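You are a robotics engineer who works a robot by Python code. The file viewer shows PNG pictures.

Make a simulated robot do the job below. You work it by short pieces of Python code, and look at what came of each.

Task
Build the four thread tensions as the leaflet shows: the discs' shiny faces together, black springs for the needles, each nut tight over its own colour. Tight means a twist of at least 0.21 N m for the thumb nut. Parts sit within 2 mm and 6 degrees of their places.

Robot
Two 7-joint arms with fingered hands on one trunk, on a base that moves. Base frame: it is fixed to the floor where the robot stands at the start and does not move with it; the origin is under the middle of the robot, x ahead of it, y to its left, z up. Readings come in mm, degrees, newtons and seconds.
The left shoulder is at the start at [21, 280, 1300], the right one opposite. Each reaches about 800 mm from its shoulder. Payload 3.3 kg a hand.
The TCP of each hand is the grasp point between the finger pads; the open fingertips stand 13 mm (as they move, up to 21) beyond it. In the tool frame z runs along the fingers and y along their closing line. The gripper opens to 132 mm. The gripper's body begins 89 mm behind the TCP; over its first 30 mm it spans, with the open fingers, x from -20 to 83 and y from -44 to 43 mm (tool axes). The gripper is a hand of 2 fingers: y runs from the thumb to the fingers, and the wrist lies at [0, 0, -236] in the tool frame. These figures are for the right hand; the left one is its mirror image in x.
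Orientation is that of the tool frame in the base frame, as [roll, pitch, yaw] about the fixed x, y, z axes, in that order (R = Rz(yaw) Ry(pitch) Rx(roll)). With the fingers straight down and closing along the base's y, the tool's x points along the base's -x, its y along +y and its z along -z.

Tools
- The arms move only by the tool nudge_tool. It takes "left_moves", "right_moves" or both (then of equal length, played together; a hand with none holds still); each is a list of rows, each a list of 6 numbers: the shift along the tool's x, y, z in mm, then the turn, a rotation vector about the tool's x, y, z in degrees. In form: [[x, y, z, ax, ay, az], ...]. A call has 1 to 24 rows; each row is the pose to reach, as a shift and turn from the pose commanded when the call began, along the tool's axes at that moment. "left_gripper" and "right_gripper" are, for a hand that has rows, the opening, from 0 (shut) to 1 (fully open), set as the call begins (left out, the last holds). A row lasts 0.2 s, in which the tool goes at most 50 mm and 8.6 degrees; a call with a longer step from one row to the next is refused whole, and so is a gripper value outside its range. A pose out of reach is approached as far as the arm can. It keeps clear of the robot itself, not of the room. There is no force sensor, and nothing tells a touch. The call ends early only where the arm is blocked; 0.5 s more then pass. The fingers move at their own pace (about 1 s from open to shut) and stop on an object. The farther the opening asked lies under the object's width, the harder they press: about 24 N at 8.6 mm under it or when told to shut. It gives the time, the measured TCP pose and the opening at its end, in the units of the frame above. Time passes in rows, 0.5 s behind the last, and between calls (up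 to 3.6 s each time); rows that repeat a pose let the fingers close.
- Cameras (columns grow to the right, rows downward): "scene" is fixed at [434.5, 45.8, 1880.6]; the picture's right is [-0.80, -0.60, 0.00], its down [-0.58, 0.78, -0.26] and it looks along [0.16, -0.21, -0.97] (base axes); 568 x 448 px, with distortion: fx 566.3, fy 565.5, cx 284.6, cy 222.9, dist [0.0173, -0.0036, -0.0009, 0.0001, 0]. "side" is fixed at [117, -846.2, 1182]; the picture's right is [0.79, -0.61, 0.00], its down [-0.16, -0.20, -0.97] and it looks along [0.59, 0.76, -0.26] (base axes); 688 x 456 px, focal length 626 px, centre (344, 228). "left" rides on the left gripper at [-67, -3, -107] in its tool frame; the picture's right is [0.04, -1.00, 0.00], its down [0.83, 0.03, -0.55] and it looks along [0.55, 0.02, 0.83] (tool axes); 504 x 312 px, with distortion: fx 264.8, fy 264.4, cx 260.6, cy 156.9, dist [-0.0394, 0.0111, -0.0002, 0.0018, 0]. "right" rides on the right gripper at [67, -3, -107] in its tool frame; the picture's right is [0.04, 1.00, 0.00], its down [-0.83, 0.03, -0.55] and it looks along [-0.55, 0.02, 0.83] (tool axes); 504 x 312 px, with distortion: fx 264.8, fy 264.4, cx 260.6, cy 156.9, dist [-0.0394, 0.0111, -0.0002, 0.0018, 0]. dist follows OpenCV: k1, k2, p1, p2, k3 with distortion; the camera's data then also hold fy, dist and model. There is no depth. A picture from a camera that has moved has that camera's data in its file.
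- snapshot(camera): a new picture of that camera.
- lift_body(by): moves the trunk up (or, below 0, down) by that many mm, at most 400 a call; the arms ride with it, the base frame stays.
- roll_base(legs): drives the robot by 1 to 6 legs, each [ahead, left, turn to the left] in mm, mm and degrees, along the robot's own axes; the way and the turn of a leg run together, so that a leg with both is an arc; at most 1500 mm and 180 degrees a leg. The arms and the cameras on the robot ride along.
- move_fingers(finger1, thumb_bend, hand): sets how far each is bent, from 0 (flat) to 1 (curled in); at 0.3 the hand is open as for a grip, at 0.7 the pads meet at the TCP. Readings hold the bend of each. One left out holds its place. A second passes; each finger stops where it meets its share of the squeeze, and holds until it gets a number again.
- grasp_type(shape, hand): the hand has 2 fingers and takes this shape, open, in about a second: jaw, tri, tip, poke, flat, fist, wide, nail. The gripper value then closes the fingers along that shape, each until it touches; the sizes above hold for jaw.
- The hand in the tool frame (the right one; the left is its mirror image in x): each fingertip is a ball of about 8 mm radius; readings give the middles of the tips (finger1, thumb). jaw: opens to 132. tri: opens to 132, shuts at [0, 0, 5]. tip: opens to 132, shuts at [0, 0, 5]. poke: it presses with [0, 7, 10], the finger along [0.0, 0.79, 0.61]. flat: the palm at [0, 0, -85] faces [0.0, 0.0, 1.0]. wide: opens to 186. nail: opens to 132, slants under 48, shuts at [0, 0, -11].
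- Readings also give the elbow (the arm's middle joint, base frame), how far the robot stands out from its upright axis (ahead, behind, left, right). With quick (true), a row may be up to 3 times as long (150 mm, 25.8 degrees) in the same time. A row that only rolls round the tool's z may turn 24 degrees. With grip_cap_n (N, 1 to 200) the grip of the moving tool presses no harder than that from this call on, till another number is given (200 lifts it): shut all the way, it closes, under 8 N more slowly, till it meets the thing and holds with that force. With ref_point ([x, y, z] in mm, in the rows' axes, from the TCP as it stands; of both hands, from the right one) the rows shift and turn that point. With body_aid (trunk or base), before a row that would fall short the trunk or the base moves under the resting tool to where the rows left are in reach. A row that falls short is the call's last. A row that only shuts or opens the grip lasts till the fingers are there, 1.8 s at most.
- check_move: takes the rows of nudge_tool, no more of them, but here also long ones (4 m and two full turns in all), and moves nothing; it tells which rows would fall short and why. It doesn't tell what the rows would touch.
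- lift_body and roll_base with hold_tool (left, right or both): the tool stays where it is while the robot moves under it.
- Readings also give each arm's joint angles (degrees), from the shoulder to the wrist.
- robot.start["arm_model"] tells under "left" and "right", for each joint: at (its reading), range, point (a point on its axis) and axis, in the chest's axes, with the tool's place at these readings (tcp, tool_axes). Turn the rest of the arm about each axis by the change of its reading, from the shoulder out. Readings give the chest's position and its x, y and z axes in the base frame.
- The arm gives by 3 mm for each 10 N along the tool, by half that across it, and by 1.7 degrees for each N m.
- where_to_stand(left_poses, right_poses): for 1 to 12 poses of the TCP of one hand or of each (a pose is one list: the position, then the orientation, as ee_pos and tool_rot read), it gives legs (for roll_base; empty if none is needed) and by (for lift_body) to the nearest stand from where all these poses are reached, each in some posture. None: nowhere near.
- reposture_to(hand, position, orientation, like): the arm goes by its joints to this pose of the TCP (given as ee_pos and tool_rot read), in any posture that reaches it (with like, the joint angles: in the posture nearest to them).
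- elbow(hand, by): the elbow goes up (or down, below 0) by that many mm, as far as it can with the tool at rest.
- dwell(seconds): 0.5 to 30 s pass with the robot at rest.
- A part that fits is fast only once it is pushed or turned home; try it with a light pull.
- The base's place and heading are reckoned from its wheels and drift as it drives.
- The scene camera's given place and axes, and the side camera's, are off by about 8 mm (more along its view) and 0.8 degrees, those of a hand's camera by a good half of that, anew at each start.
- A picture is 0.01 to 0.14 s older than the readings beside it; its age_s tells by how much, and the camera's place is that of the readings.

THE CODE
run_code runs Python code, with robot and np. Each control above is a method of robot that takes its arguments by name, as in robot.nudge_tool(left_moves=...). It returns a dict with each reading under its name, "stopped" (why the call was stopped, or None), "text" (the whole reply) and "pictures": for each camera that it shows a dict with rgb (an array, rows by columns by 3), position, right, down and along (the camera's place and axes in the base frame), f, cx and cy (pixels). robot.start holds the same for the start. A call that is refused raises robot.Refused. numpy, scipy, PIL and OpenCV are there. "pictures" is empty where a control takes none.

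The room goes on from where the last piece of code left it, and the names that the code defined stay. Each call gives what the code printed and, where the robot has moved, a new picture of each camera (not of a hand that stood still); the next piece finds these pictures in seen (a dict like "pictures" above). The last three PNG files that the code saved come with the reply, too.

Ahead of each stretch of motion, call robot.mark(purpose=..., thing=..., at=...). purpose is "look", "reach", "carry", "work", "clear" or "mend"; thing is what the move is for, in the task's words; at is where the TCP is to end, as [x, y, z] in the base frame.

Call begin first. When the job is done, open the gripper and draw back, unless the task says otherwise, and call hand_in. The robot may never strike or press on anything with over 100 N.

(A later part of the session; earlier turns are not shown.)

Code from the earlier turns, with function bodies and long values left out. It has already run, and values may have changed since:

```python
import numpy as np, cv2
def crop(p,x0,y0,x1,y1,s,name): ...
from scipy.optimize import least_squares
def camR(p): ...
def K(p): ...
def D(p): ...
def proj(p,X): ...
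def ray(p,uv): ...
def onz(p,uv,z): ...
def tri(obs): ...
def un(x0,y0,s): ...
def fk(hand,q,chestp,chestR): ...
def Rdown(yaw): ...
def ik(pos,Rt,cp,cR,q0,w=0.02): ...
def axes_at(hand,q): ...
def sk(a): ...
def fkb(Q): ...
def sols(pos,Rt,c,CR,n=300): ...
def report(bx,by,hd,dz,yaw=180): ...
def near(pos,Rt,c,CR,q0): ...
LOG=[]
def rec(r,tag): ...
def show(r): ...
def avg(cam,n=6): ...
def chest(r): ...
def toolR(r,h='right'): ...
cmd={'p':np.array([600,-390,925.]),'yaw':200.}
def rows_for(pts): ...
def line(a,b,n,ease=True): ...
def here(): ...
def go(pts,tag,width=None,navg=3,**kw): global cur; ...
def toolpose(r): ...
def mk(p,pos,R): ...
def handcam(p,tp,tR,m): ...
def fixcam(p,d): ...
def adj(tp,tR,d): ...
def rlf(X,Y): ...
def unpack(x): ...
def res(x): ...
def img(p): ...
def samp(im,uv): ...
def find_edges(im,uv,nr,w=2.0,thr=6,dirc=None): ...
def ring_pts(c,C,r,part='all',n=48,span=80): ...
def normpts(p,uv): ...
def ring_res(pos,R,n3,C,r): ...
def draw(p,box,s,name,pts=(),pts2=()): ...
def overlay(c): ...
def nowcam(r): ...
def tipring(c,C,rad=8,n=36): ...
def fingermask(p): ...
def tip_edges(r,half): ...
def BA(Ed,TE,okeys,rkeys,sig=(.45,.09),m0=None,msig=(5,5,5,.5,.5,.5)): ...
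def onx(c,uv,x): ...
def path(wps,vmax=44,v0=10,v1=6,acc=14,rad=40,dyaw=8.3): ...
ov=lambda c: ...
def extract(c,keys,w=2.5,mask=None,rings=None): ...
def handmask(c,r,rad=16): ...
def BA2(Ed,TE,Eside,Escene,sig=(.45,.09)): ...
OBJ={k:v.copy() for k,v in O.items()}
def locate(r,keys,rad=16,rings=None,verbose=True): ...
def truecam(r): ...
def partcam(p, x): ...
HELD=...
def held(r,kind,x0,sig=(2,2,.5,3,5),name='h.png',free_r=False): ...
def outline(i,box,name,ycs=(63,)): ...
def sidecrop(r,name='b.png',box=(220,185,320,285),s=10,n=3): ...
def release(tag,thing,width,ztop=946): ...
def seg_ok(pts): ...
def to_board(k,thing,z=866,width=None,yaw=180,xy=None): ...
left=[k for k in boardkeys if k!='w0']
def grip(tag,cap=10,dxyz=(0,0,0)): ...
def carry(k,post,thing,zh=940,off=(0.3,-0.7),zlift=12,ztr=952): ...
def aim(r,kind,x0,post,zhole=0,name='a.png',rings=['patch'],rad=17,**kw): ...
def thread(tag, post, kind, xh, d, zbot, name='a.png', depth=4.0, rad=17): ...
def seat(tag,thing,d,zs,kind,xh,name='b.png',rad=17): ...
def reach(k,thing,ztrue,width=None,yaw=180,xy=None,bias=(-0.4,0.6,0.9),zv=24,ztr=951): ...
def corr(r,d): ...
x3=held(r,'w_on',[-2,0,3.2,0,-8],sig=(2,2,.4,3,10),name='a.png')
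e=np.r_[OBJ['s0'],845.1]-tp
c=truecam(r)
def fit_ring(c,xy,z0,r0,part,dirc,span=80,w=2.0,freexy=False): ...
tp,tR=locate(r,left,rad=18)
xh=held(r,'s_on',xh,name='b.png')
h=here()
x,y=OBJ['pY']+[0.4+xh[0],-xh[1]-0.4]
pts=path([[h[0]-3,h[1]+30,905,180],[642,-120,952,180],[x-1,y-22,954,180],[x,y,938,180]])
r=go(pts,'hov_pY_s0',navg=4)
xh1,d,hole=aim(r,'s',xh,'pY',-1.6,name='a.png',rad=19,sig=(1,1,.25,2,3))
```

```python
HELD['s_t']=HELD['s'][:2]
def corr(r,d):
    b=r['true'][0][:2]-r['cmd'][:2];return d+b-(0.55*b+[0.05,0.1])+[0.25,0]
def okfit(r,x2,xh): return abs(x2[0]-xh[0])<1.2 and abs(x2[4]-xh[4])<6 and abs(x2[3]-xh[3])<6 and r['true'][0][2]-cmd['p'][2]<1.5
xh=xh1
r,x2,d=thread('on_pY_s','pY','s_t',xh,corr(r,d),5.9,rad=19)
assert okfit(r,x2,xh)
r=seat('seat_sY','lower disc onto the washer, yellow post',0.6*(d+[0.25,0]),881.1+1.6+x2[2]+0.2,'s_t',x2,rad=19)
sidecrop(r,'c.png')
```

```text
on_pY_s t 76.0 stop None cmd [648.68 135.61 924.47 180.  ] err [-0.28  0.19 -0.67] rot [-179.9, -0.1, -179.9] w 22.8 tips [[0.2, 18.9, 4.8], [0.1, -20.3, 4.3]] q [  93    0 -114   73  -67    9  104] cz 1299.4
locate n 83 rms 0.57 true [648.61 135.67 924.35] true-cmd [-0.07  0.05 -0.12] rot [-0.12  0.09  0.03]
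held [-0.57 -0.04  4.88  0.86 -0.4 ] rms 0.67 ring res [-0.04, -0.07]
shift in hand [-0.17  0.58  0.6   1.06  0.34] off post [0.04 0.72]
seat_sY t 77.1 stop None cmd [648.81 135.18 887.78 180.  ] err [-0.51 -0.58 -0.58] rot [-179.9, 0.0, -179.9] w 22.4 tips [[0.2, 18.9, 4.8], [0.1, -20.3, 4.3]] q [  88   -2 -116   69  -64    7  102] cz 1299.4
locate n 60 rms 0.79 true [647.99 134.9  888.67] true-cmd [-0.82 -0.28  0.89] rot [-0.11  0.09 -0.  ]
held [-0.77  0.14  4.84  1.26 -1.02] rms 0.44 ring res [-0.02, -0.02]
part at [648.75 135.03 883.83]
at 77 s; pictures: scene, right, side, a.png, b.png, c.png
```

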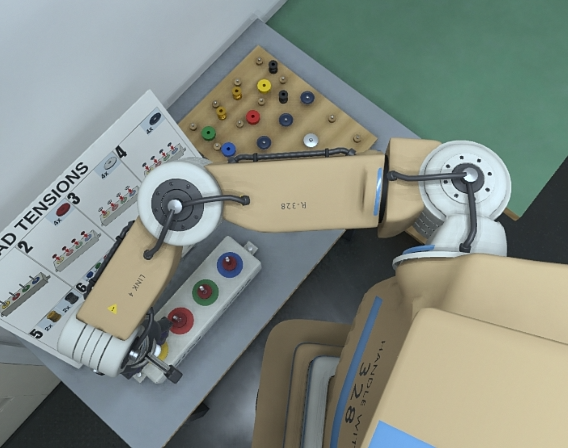

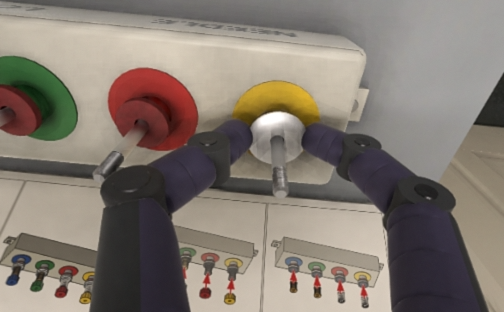

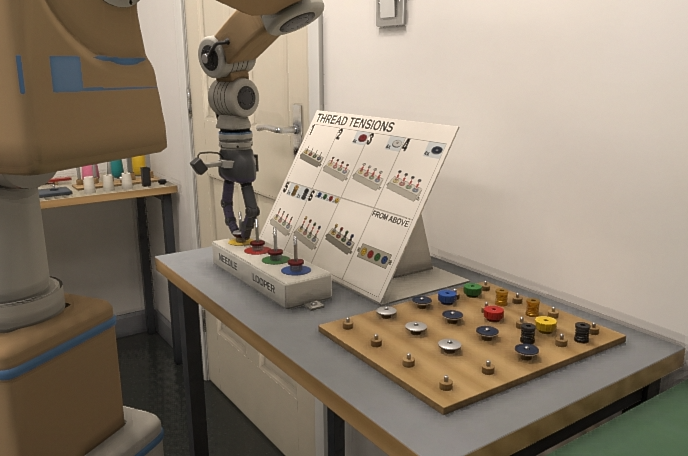

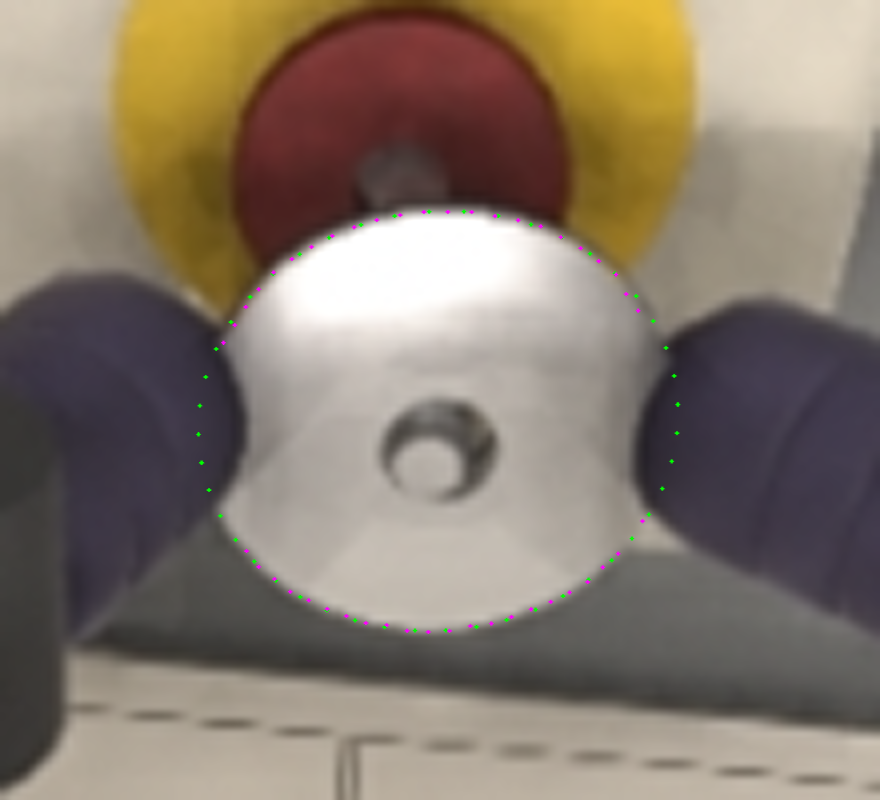

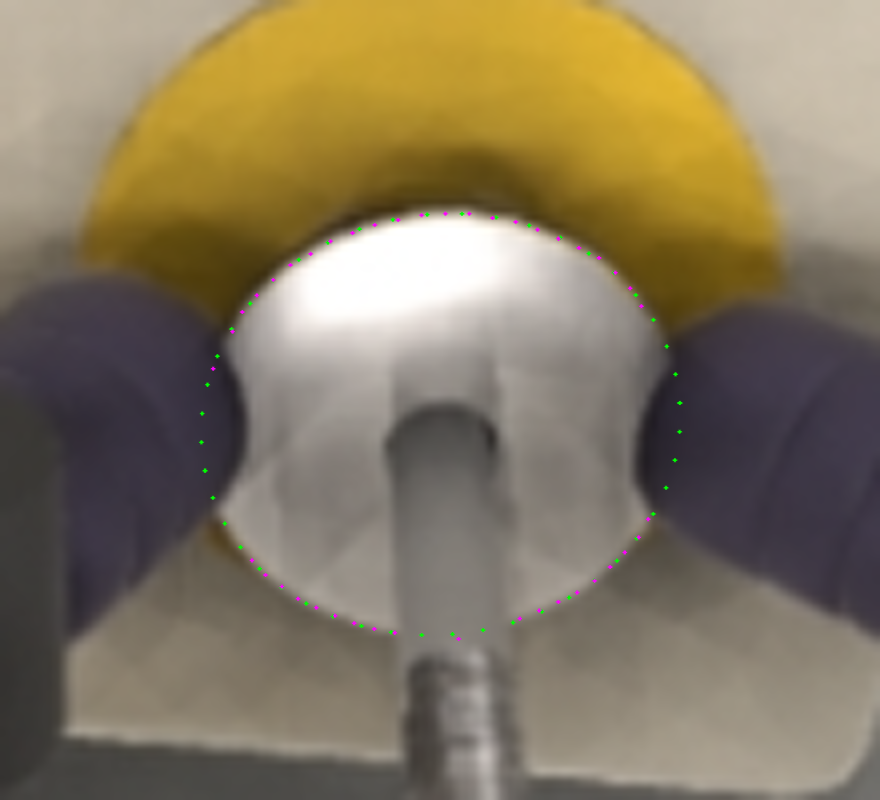

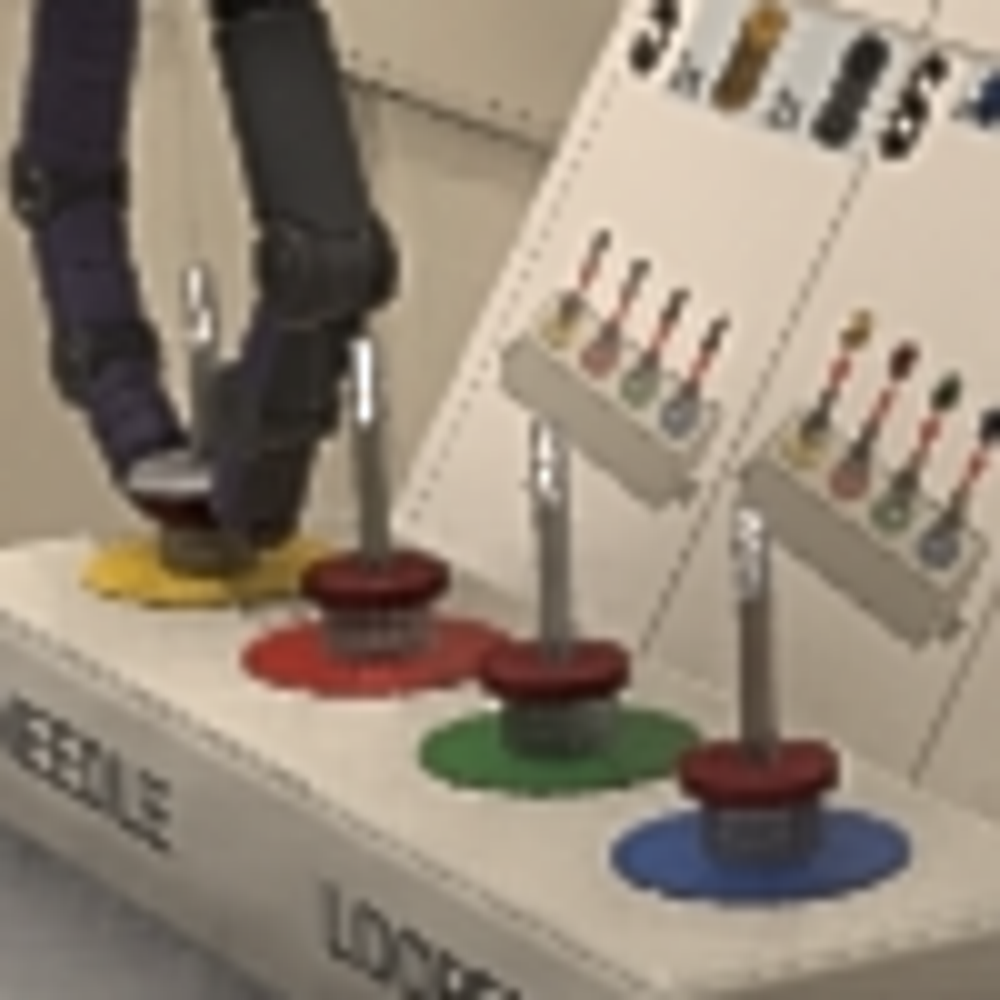

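```python
def fetch_disc(k,post,thing,thing2,ztrue,zref,kind,zhole):
    global r,xh,d,hole
    r=reach(k,thing,ztrue,bias=(-0.75,0.35,0.1))
    tp,tR=locate(r,left,rad=0);e=np.r_[OBJ[k]+[0.2,0],ztrue]-tp;print('to go',e)
    assert np.abs(e).max()<1.6
    r=grip('grip_'+k,dxyz=0.7*e);left.remove(k);tp,tR=locate(r,left,rad=19)
    xh=held(r,kind+'_on',[0.,0.,tp[2]-zref,0,0],name='b.png')
    assert 20<r['right_width']<31 and abs(xh[0])<2.5 and abs(xh[4])<8
    r=carry(k,post,thing2,zh=937,off=(0.4+xh[0],-0.5*xh[1]-0.3))
    xh,d,hole=aim(r,kind,xh,post,zhole,name='c.png',rad=19,sig=(1,1,.25,2,3))
r=release('rel_sY','lower disc on the yellow post',39)
crop(r['pictures']['right'],130,30,420,150,5,'a.png')
fetch_disc('s1','pR','second lower disc, shiny face up','lower disc to the red post',844.7,839.72,'s',-1.6)
```

```text
rel_sY t 79.2 stop None cmd [648.81 135.18 946.   180.  ] err [-0.41  0.12 -0.5 ] rot [-179.9, -0.1, -179.9] w 37.8 tips [[-0.2, 26.8, 5.7], [-0.2, -28.3, 4.3]] q [  96    0 -113   76  -69   11  106] cz 1302.5
at_s1 t 83.3 stop None cmd [ 670.68 -360.67  844.6   180.  ] err [ 0.82 -2.03 -0.2 ] rot [179.9, -0.2, -179.8] w 37.9 tips [[0.7, 26.8, 5.0], [-0.2, -28.3, 4.3]] q [  89   91 -129  106  -50  -10   41] cz 1300.9
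locate n 122 rms 0.57 true [ 670.29 -361.97  844.16] true-cmd [-0.4  -1.3  -0.44] rot [0.02 0.3  0.19]
to go [-0.15  1.65  0.54]
Traceback (most recent call last):
  File "code47", line 14, in <module>
    fetch_disc('s1','pR','second lower disc, shiny face up','lower disc to the red post',844.7,839.72,'s',-1.6)
    ~~~~~~~~~~^^^^^^^^^^^^^^^^^^^^^^^^^^^^^^^^^^^^^^^^^^^^^^^^^^^^^^^^^^^^^^^^^^^^^^^^^^^^^^^^^^^^^^^^^^^^^^^^^
  File "code47", line 6, in fetch_disc
    assert np.abs(e).max()<1.6
           ^^^^^^^^^^^^^^^^^^^
AssertionError
at 83 s; pictures: scene, right, side, a.png
```

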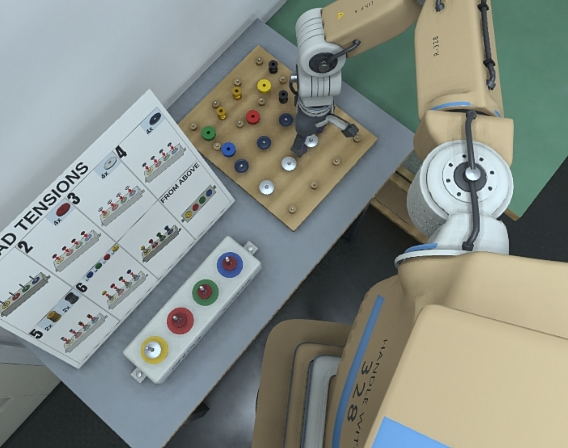

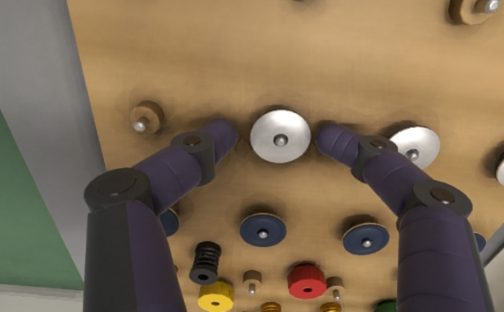

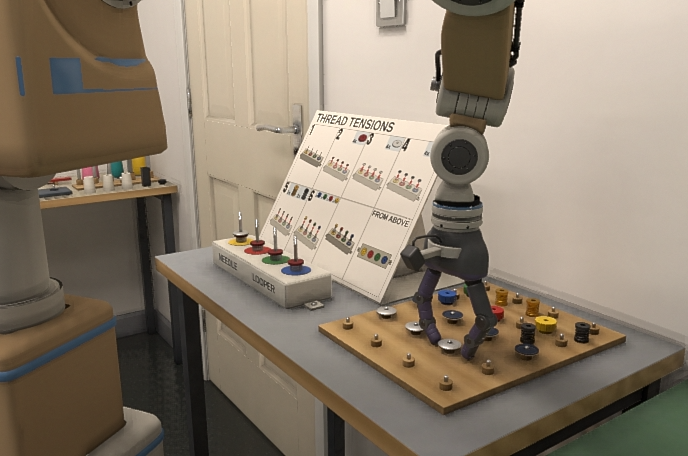

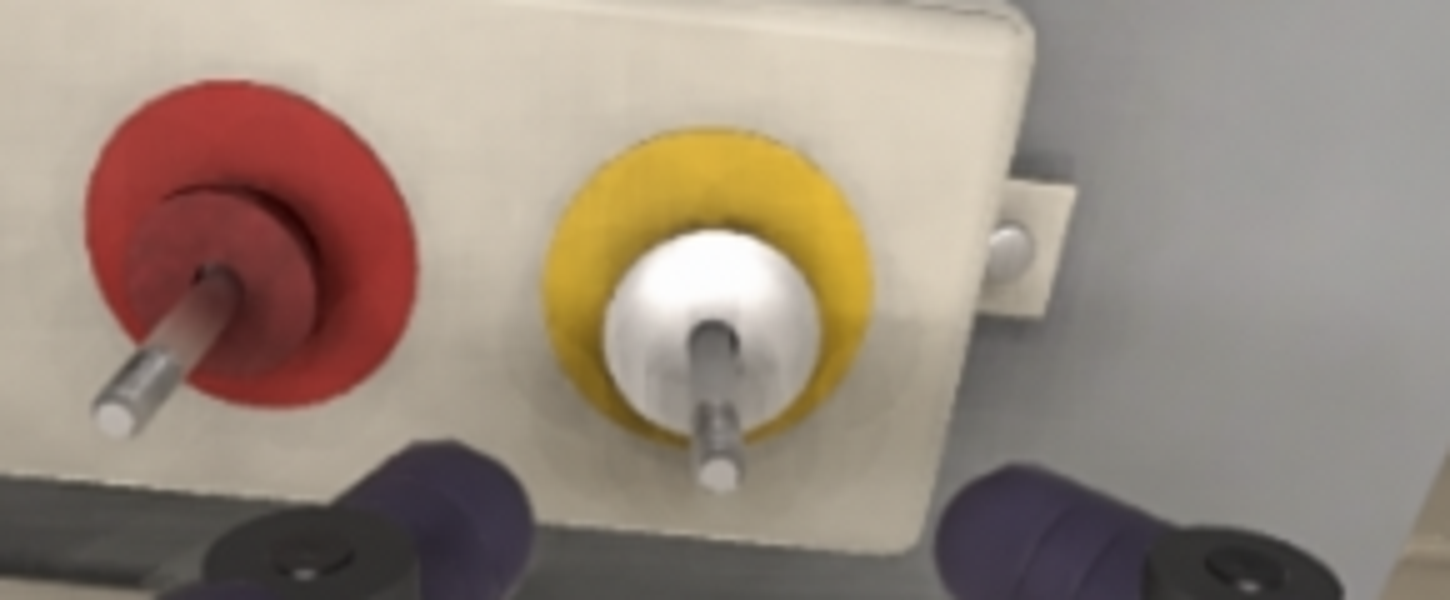

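```python
def take_disc(k,post,thing2,e,zref,kind,zhole):
    global r,xh,d,hole
    r=grip('grip_'+k,dxyz=e);left.remove(k);tp,tR=locate(r,left,rad=19)
    xh=held(r,kind+'_on',[0.,0.,tp[2]-zref,0,0],name='b.png')
    assert 20<r['right_width']<31 and abs(xh[0])<2.5 and abs(xh[4])<8
    r=carry(k,post,thing2,zh=937,off=(0.4+xh[0],-0.5*xh[1]-0.3))
    xh,d,hole=aim(r,kind,xh,post,zhole,name='c.png',rad=19,sig=(1,1,.25,2,3))
def fetch_disc(k,post,thing,thing2,ztrue,zref,kind,zhole):
    global r
    r=reach(k,thing,ztrue,bias=(-0.7,0.2,-0.1))
    tp,tR=locate(r,left,rad=0);e=np.r_[OBJ[k]+[0.2,0],ztrue]-tp;print('to go',e)
    assert np.abs(e).max()<2.0
    take_disc(k,post,thing2,0.7*e,zref,kind,zhole)
take_disc('s1','pR','lower disc to the red post',np.array([0,1.2,0.5]),839.72,'s',-1.6)
```

```text
grip_s1 t 84.0 stop None cmd [ 670.68 -359.47  845.1   180.  ] err [ 1.52 -1.33  0.5 ] rot [179.9, -0.1, -179.9] w 23.9 tips [[-0.4, 21.6, 6.3], [0.1, -19.5, 4.7]] q [  89   91 -129  107  -50  -11   42] cz 1299.4
locate n 89 rms 0.60 true [ 670.65 -360.67  844.55] true-cmd [-0.04 -1.2  -0.55] rot [0.01 0.29 0.14]
held [ 0.8   1.16  4.53 -0.2  -0.17] rms 0.33 ring res [-0.04, -0.03]
hov_pR_s1 t 87.3 stop None cmd [646.53  68.08 937.   180.  ] err [ 0.67 -0.18  0.6 ] rot [-179.8, -0.2, -180.0] w 23.9 tips [[0.6, 20.4, 4.8], [0.5, -19.6, 4.2]] q [  95   14 -111   95  -70    3  110] cz 1294.9
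locate n 106 rms 0.59 true [646.78  67.58 936.68] true-cmd [ 0.25 -0.5  -0.32] rot [-0.27  0.11  0.05]
held [ 0.    0.77  4.52  0.31 -1.27] rms 0.71 ring res [-0.03, -0.05, 0.02]
hole [646.8   68.31 930.56] correction [-1.48  0.65]
at 87 s; pictures: scene, right, side, b.png, c.png
```

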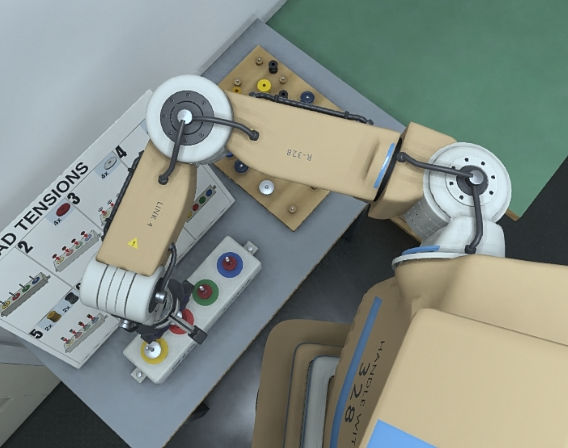

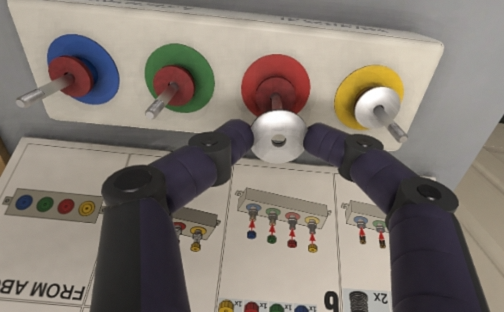

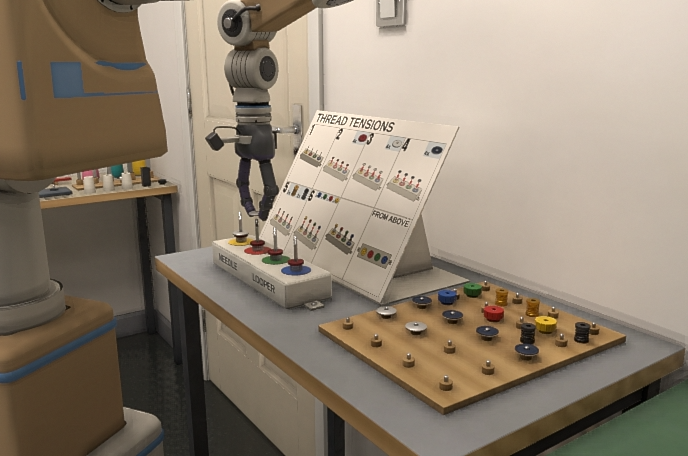

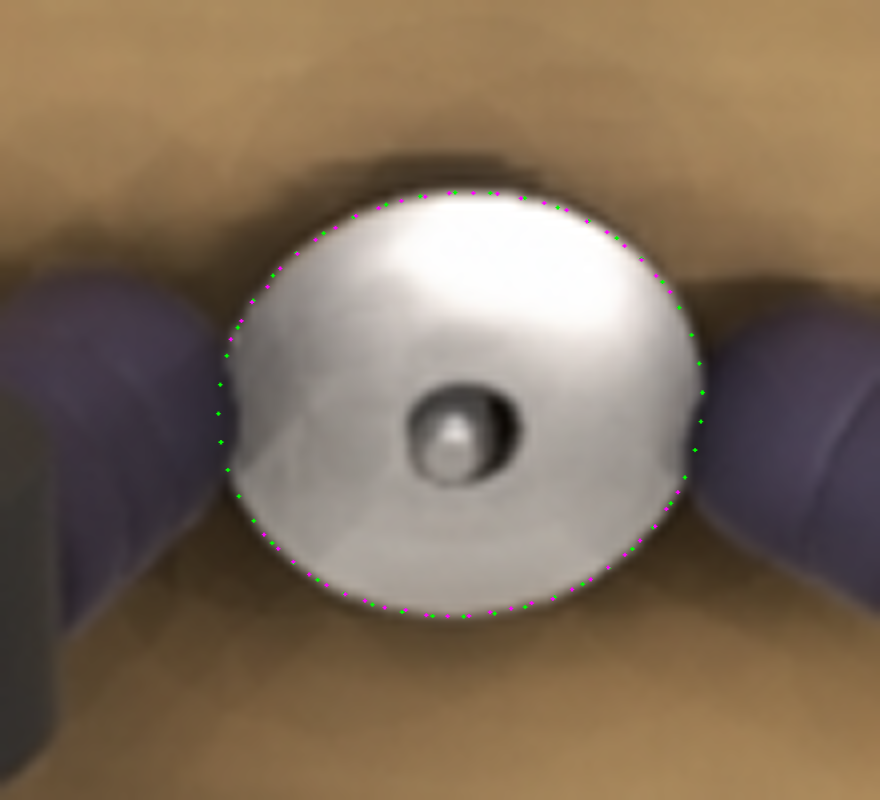

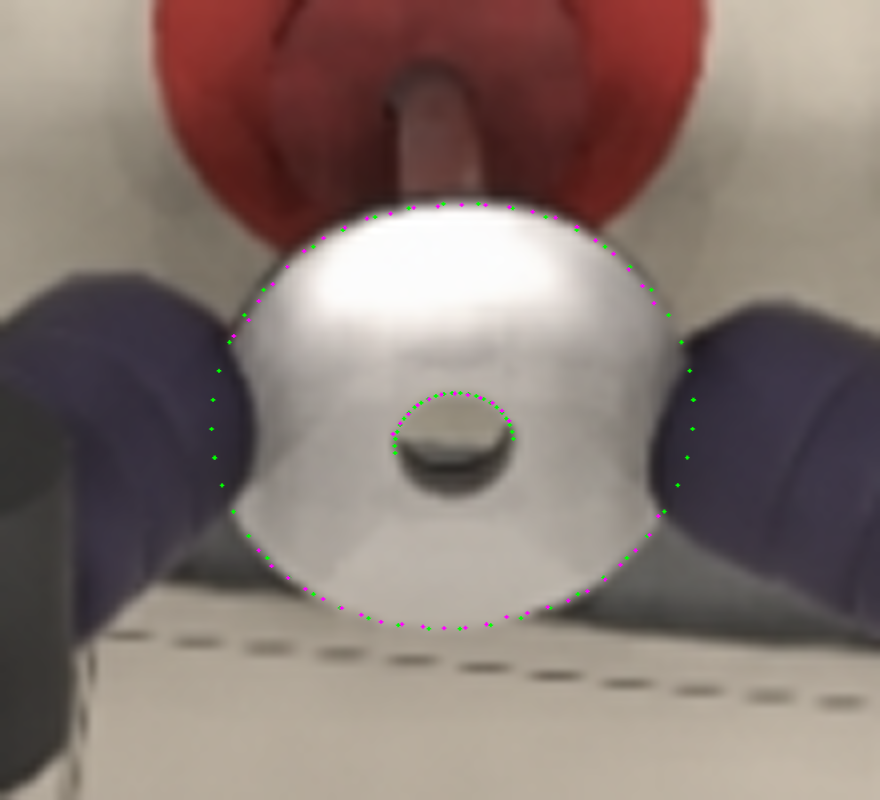

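```python
def put_disc(post,thing,kind,zunder,zseat):
    global r,x2,d
    r,x2,d=thread('on_'+post+kind,post,kind+'_t',xh,corr(r,d),xh[2]+zunder,rad=19)
    assert okfit(r,x2,xh)
    r=seat('seat_'+kind+post,thing,0.6*(d+[0.25,0]),zseat+zunder+xh[2]+0.1,kind+'_t',x2,rad=19,name=None)
    r=release('rel_'+kind+post,thing,39)
    crop(r['pictures']['right'],130,30,420,150,5,'a.png')
put_disc('pR','lower disc onto the washer, red post','s',1.6,881.1)
fetch_disc('s2','pG','third lower disc, shiny face up','lower disc to the green post',844.8,839.72,'s',-1.6)
```

```text
on_pRs t 88.4 stop None cmd [645.36  68.41 924.69 180.  ] err [-0.16 -1.01  1.01] rot [-179.9, -0.1, -180.0] w 23.9 tips [[0.6, 20.4, 4.8], [0.5, -19.6, 4.2]] q [  94   14 -111   94  -69    2  110] cz 1294.9
locate n 100 rms 0.68 true [645.57  67.6  925.45] true-cmd [ 0.21 -0.8   0.76] rot [-0.02  0.07  0.06]
held [ 0.01  0.77  4.5   0.52 -2.13] rms 0.70 ring res [-0.04, -0.04]
shift in hand [ 0.01  0.01 -0.02  0.21 -0.86] off post [ 0.24 -0.58]
seat_spR t 90.4 stop None cmd [645.37  68.76 887.32 180.  ] err [ 0.33 -1.26  1.28] rot [-179.9, -0.1, -180.0] w 24.0 tips [[0.6, 20.4, 4.8], [0.5, -19.6, 4.2]] q [  89   12 -115   89  -65   -1  107] cz 1299.6
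locate n 73 rms 0.47 true [644.81  68.73 887.67] true-cmd [-0.56 -0.03  0.35] rot [-0.1   0.17  0.03]
held [-0.23  0.76  4.    0.76 -0.48] rms 0.62 ring res [-0.01, -0.01]
part at [645.03  69.48 883.67]
rel_spR t 92.5 stop None cmd [645.37  68.76 946.   180.  ] err [ 0.53 -0.96  0.4 ] rot [-179.9, -0.1, -179.9] w 38.9 tips [[-0.4, 26.7, 4.6], [0.7, -28.3, 4.4]] q [  96   14 -110   96  -71    3  111] cz 1299.6
at_s2 t 96.5 stop None cmd [ 675.9  -294.71  844.9   180.  ] err [ 0.6  -0.39 -0.8 ] rot [-179.9, -0.1, -179.9] w 39.2 tips [[-0.4, 26.7, 4.6], [0.7, -28.3, 4.4]] q [  84   80 -124  111  -52  -14   56] cz 1299.3
locate n 146 rms 0.57 true [ 675.8  -294.57  844.56] true-cmd [-0.1   0.14 -0.34] rot [-0.1   0.23  0.08]
to go [-0.4   0.06  0.24]
grip_s2 t 97.6 stop None cmd [ 675.62 -294.67  845.07  180.  ] err [0.58 0.07 1.03] rot [-179.9, -0.1, -179.9] w 23.6 tips [[0.6, 20.1, 5.0], [-0.5, -20.5, 5.6]] q [  84   80 -124  111  -52  -14   56] cz 1299.3
locate n 114 rms 0.63 true [ 675.39 -294.18  845.36] true-cmd [-0.23  0.49  0.29] rot [-0.07  0.3   0.11]
held [ 0.32  0.25  5.13 -0.11 -0.41] rms 0.40 ring res [-0.04, -0.03]
hov_pG_s2 t 101.5 stop None cmd [642.17   2.68 937.   180.  ] err [-0.27 -1.78 -0.8 ] rot [-179.9, -0.1, -179.9] w 23.4 tips [[0.6, 20.1, 5.0], [0.2, -19.6, 3.3]] q [  97   26 -114  111  -68   -2  113] cz 1300.7
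locate n 104 rms 0.63 true [641.77   2.07 936.81] true-cmd [-0.4  -0.62 -0.19] rot [-0.1   0.11  0.06]
held [ 0.05  0.67  5.09 -0.06 -0.51] rms 0.81 ring res [-0.03, -0.06, 0.01]
hole [641.73   2.72 930.12] correction [-0.28  0.38]
at 101 s; pictures: scene, right, side, a.png, b.png, c.png
```

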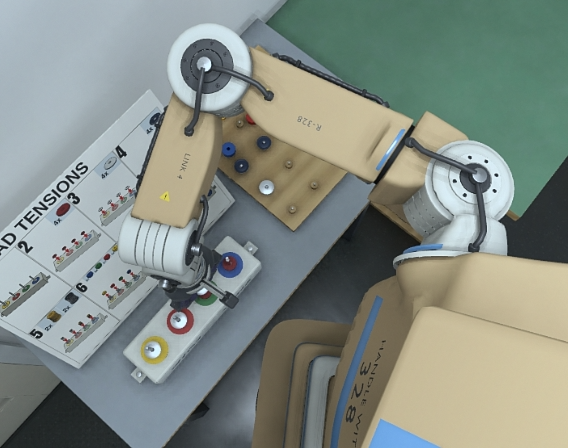

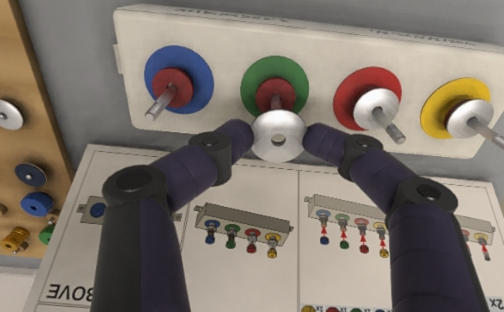

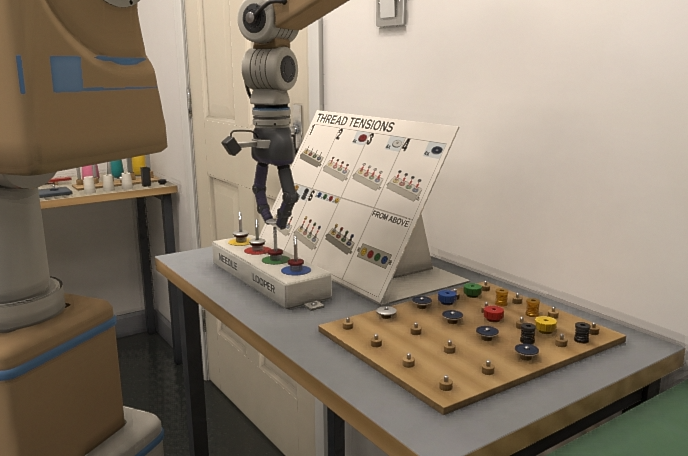

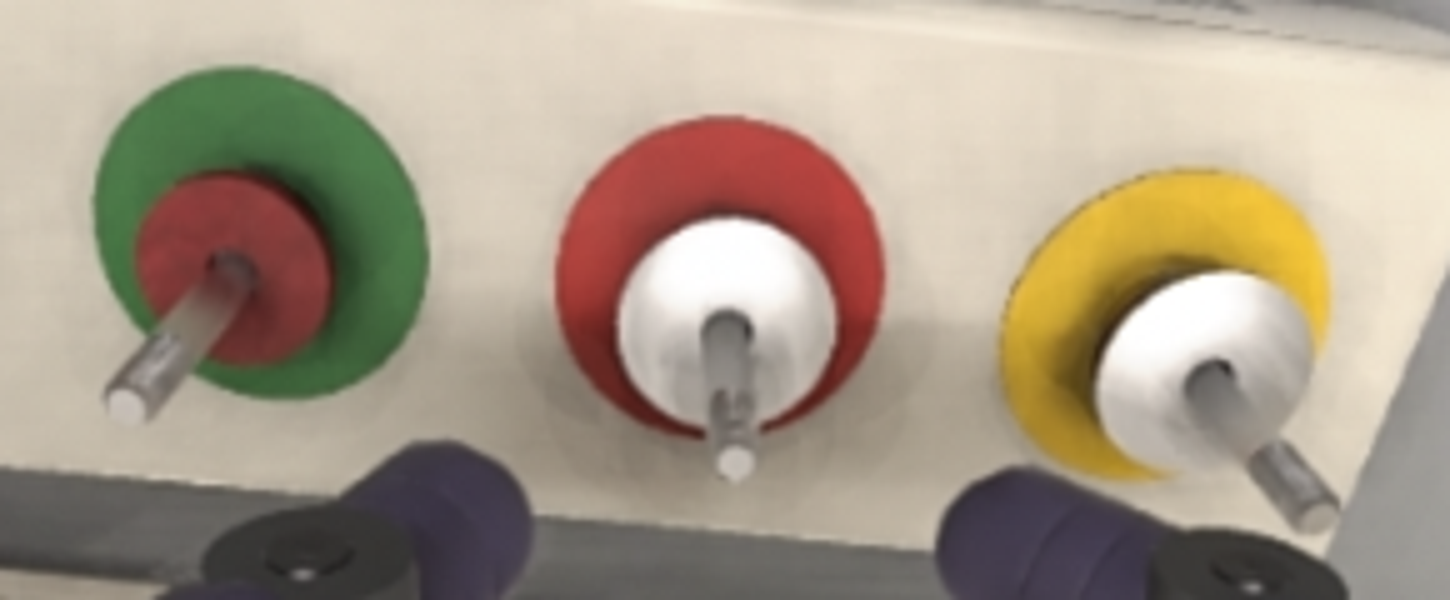

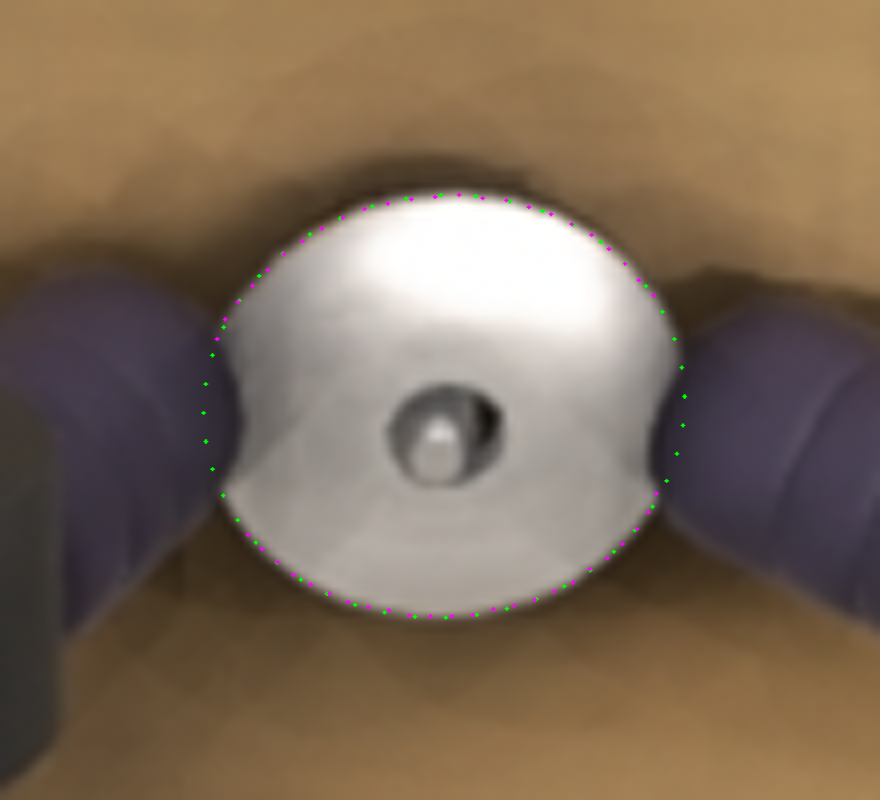

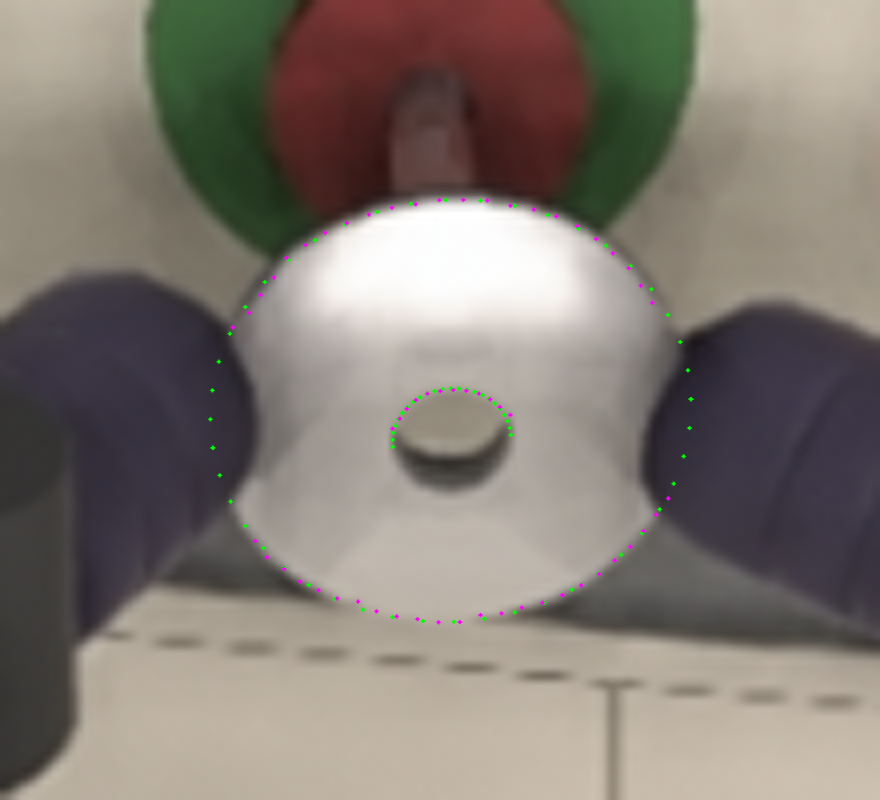

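```python
put_disc('pG','lower disc onto the washer, green post','s',1.6,881.0)
fetch_disc('s3','pB','fourth lower disc, shiny face up','lower disc to the blue post',844.8,839.72,'s',-1.6)
```

```text
on_pGs t 102.6 stop None cmd [641.92   2.69 925.26 180.  ] err [-0.22  0.21  1.24] rot [-179.8, -0.1, -179.9] w 23.4 tips [[0.6, 20.1, 5.0], [0.2, -19.6, 3.3]] q [  95   25 -114  110  -67   -3  112] cz 1300.7
locate n 96 rms 0.62 true [641.08   2.56 926.01] true-cmd [-0.84 -0.13  0.75] rot [-0.15  0.15  0.05]
held [ 0.04  0.62  5.   -0.13 -1.74] rms 0.63 ring res [-0.01, -0.04]
shift in hand [-0.   -0.05 -0.09 -0.07 -1.23] off post [-0.43  0.06]
seat_spG t 103.9 stop None cmd [642.32   2.65 887.79 180.  ] err [-0.12  0.15  0.21] rot [-179.8, -0.1, -179.9] w 23.4 tips [[0.6, 20.1, 5.0], [0.2, -19.6, 3.3]] q [  90   24 -116  104  -64   -7  109] cz 1300.7
locate n 70 rms 0.57 true [642.08   3.11 887.72] true-cmd [-0.25  0.46 -0.07] rot [-0.06  0.15  0.08]
held [ 0.33  0.59  4.36 -0.06 -0.13] rms 0.61 ring res [-0.0, -0.02]
part at [641.74   3.7  883.36]
rel_spG t 105.9 stop None cmd [642.32   2.65 946.   180.  ] err [ 0.18 -0.45  0.2 ] rot [180.0, 0.0, -179.9] w 39.6 tips [[-0.3, 27.5, 5.7], [-0.5, -28.7, 5.3]] q [  99   26 -114  112  -69    0  114] cz 1294.1
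at_s3 t 109.4 stop None cmd [ 681.21 -228.95  844.9   180.  ] err [-0.41  0.05 -0.3 ] rot [-179.9, -0.1, -179.9] w 39.7 tips [[-0.3, 27.5, 5.7], [-0.5, -28.7, 5.3]] q [  88   68 -126  113  -54  -15   70] cz 1292.0
locate n 94 rms 0.56 true [ 680.41 -229.08  844.72] true-cmd [-0.8  -0.13 -0.18] rot [-0.05  0.21  0.13]
to go [0.3  0.33 0.08]
grip_s3 t 110.7 stop None cmd [ 681.42 -228.72  844.96  180.  ] err [-0.42 -0.98 -0.06] rot [-179.9, -0.2, -179.9] w 26.7 tips [[-0.4, 20.8, 4.9], [0.1, -19.9, 4.3]] q [  88   68 -126  113  -54  -15   70] cz 1292.0
locate n 62 rms 0.83 true [ 680.33 -229.23  844.49] true-cmd [-1.09 -0.51 -0.47] rot [-0.02  0.64  0.13]
held [-0.56  0.26  3.8  -0.34 -1.06] rms 0.46 ring res [-0.04, -0.03]
hov_pB_s3 t 113.9 stop None cmd [637.36 -63.09 937.   180.  ] err [-1.56 -0.01 -0.4 ] rot [-179.9, -0.1, -179.9] w 26.4 tips [[0.0, 18.6, 3.3], [0.1, -19.9, 4.3]] q [  97   39 -112  124  -72   -6  113] cz 1293.0
locate n 70 rms 0.59 true [635.86 -63.04 936.9 ] true-cmd [-1.5   0.05 -0.1 ] rot [-0.2   0.1  -0.01]
held [-0.61  0.33  3.88 -0.16 -0.73] rms 0.72 ring res [-0.03, -0.08, 0.04]
hole [636.48 -62.72 931.42] correction [1.04 0.07]
at 114 s; pictures: scene, right, side, a.png, b.png, c.png
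```

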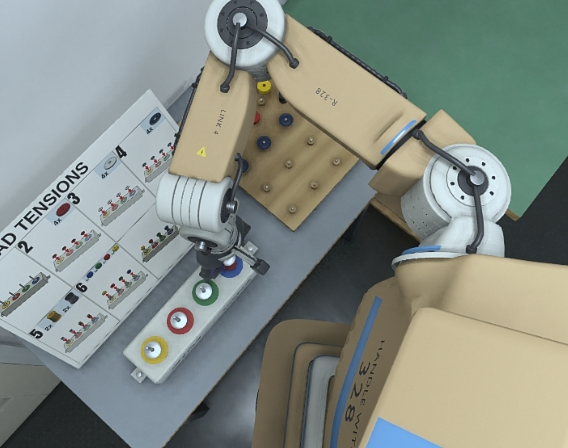

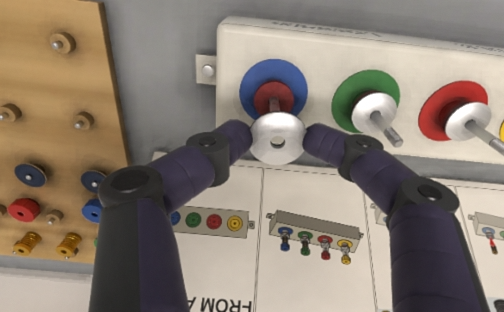

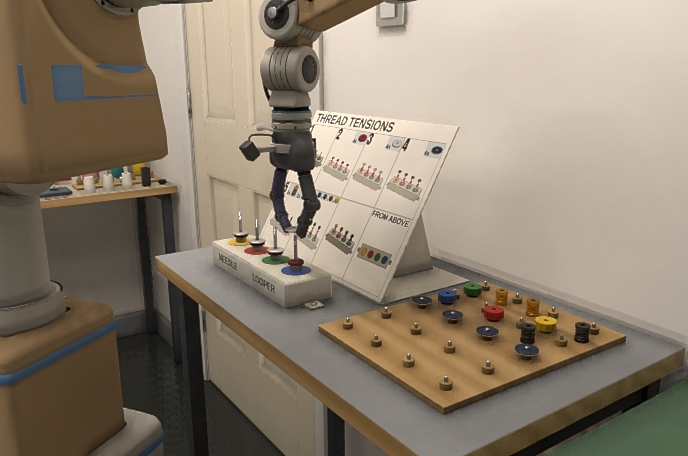

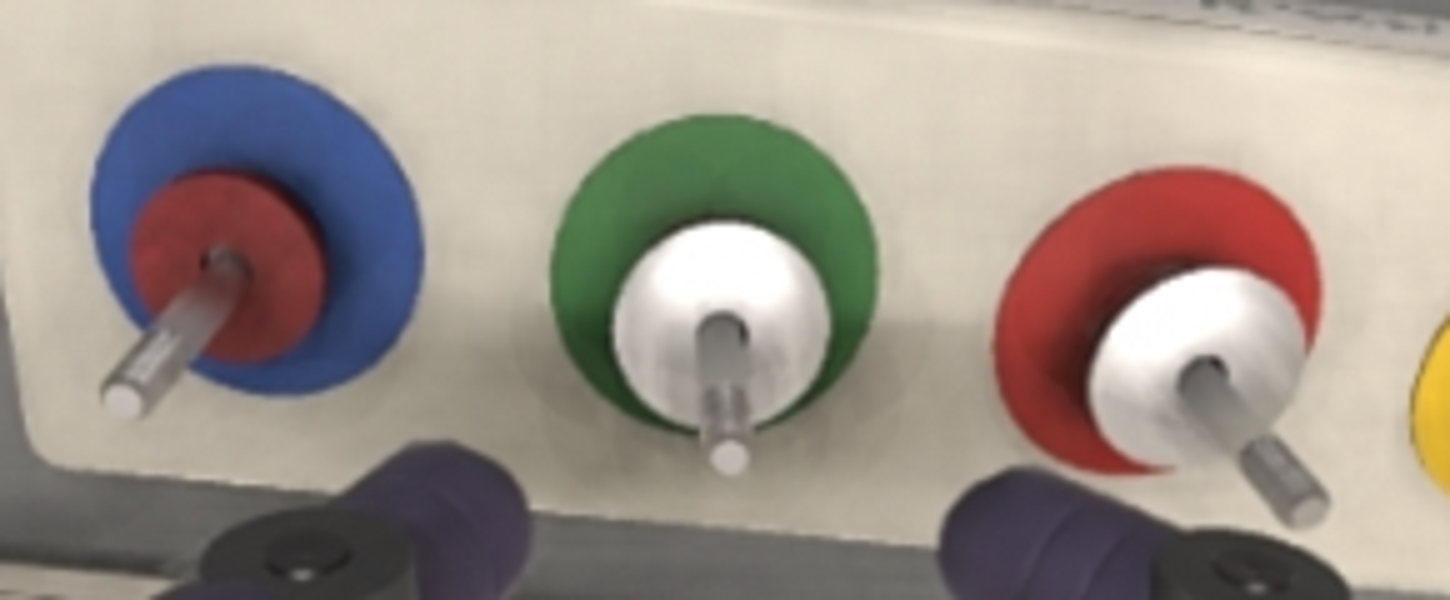

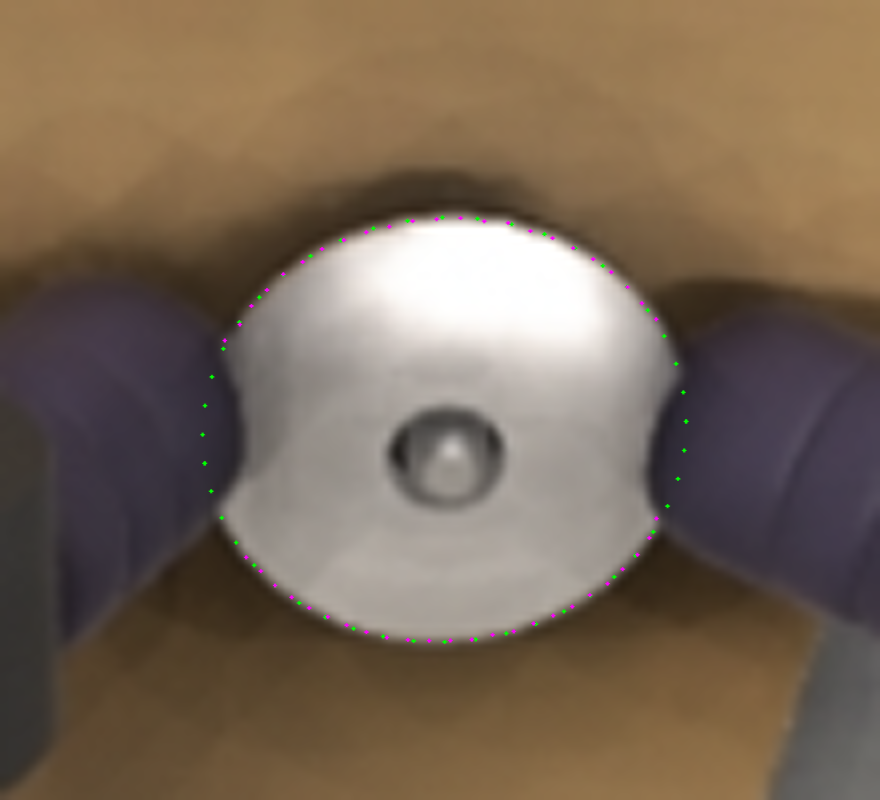

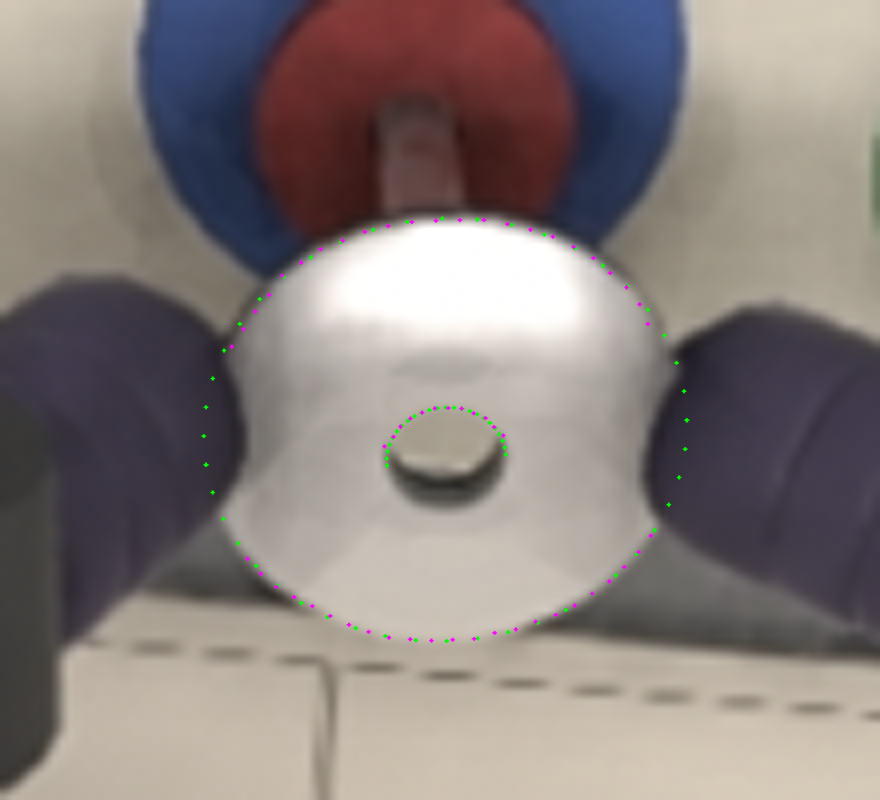

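```python
put_disc('pB','lower disc onto the washer, blue post','s',1.6,881.0)
print([(i,t_) for i,(t_,x) in enumerate(LOG) if t_.startswith(('at_s','lift_s','hov_w1'))])
```

```text
on_pBs t 115.0 stop None cmd [637.92 -63.1  924.05 180.  ] err [ 0.28 -1.4  -0.55] rot [-179.8, -0.2, -179.9] w 26.4 tips [[0.0, 18.6, 3.3], [0.1, -19.9, 4.3]] q [  95   38 -113  122  -71   -8  111] cz 1293.0
locate n 62 rms 0.42 true [637.74 -63.86 923.79] true-cmd [-0.19 -0.76 -0.25] rot [-0.14  0.18  0.05]
held [-0.59  0.36  3.87  0.29 -1.26] rms 0.46 ring res [-0.03, -0.03]
shift in hand [ 0.02  0.03 -0.02  0.45 -0.53] off post [ 0.8  -0.85]
seat_spB t 116.5 stop None cmd [637.6  -62.59 886.58 180.  ] err [ 0.1  -0.21  0.42] rot [-179.9, -0.1, -179.9] w 26.3 tips [[0.4, 18.6, 4.9], [0.1, -19.9, 4.3]] q [  89   37 -115  117  -67  -12  107] cz 1293.0
locate n 45 rms 0.60 true [636.9  -62.88 887.46] true-cmd [-0.7  -0.3   0.88] rot [-0.07  0.1   0.05]
held [-0.17  0.33  3.03  0.68  0.44] rms 0.69 ring res [0.0, -0.01]
part at [637.06 -62.56 884.43]
rel_spB t 118.5 stop None cmd [637.6  -62.59 946.   180.  ] err [-0.2  -0.91  0.8 ] rot [-179.9, -0.1, -179.9] w 40.3 tips [[0.1, 27.8, 5.6], [0.1, -27.8, 4.2]] q [  98   39 -112  124  -72   -4  113] cz 1293.3
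[(11, 'hov_w1'), (31, 'at_s0'), (33, 'lift_s0'), (38, 'at_s1'), (44, 'at_s2'), (50, 'at_s3')]
at 119 s; pictures: scene, right, side, a.png
```

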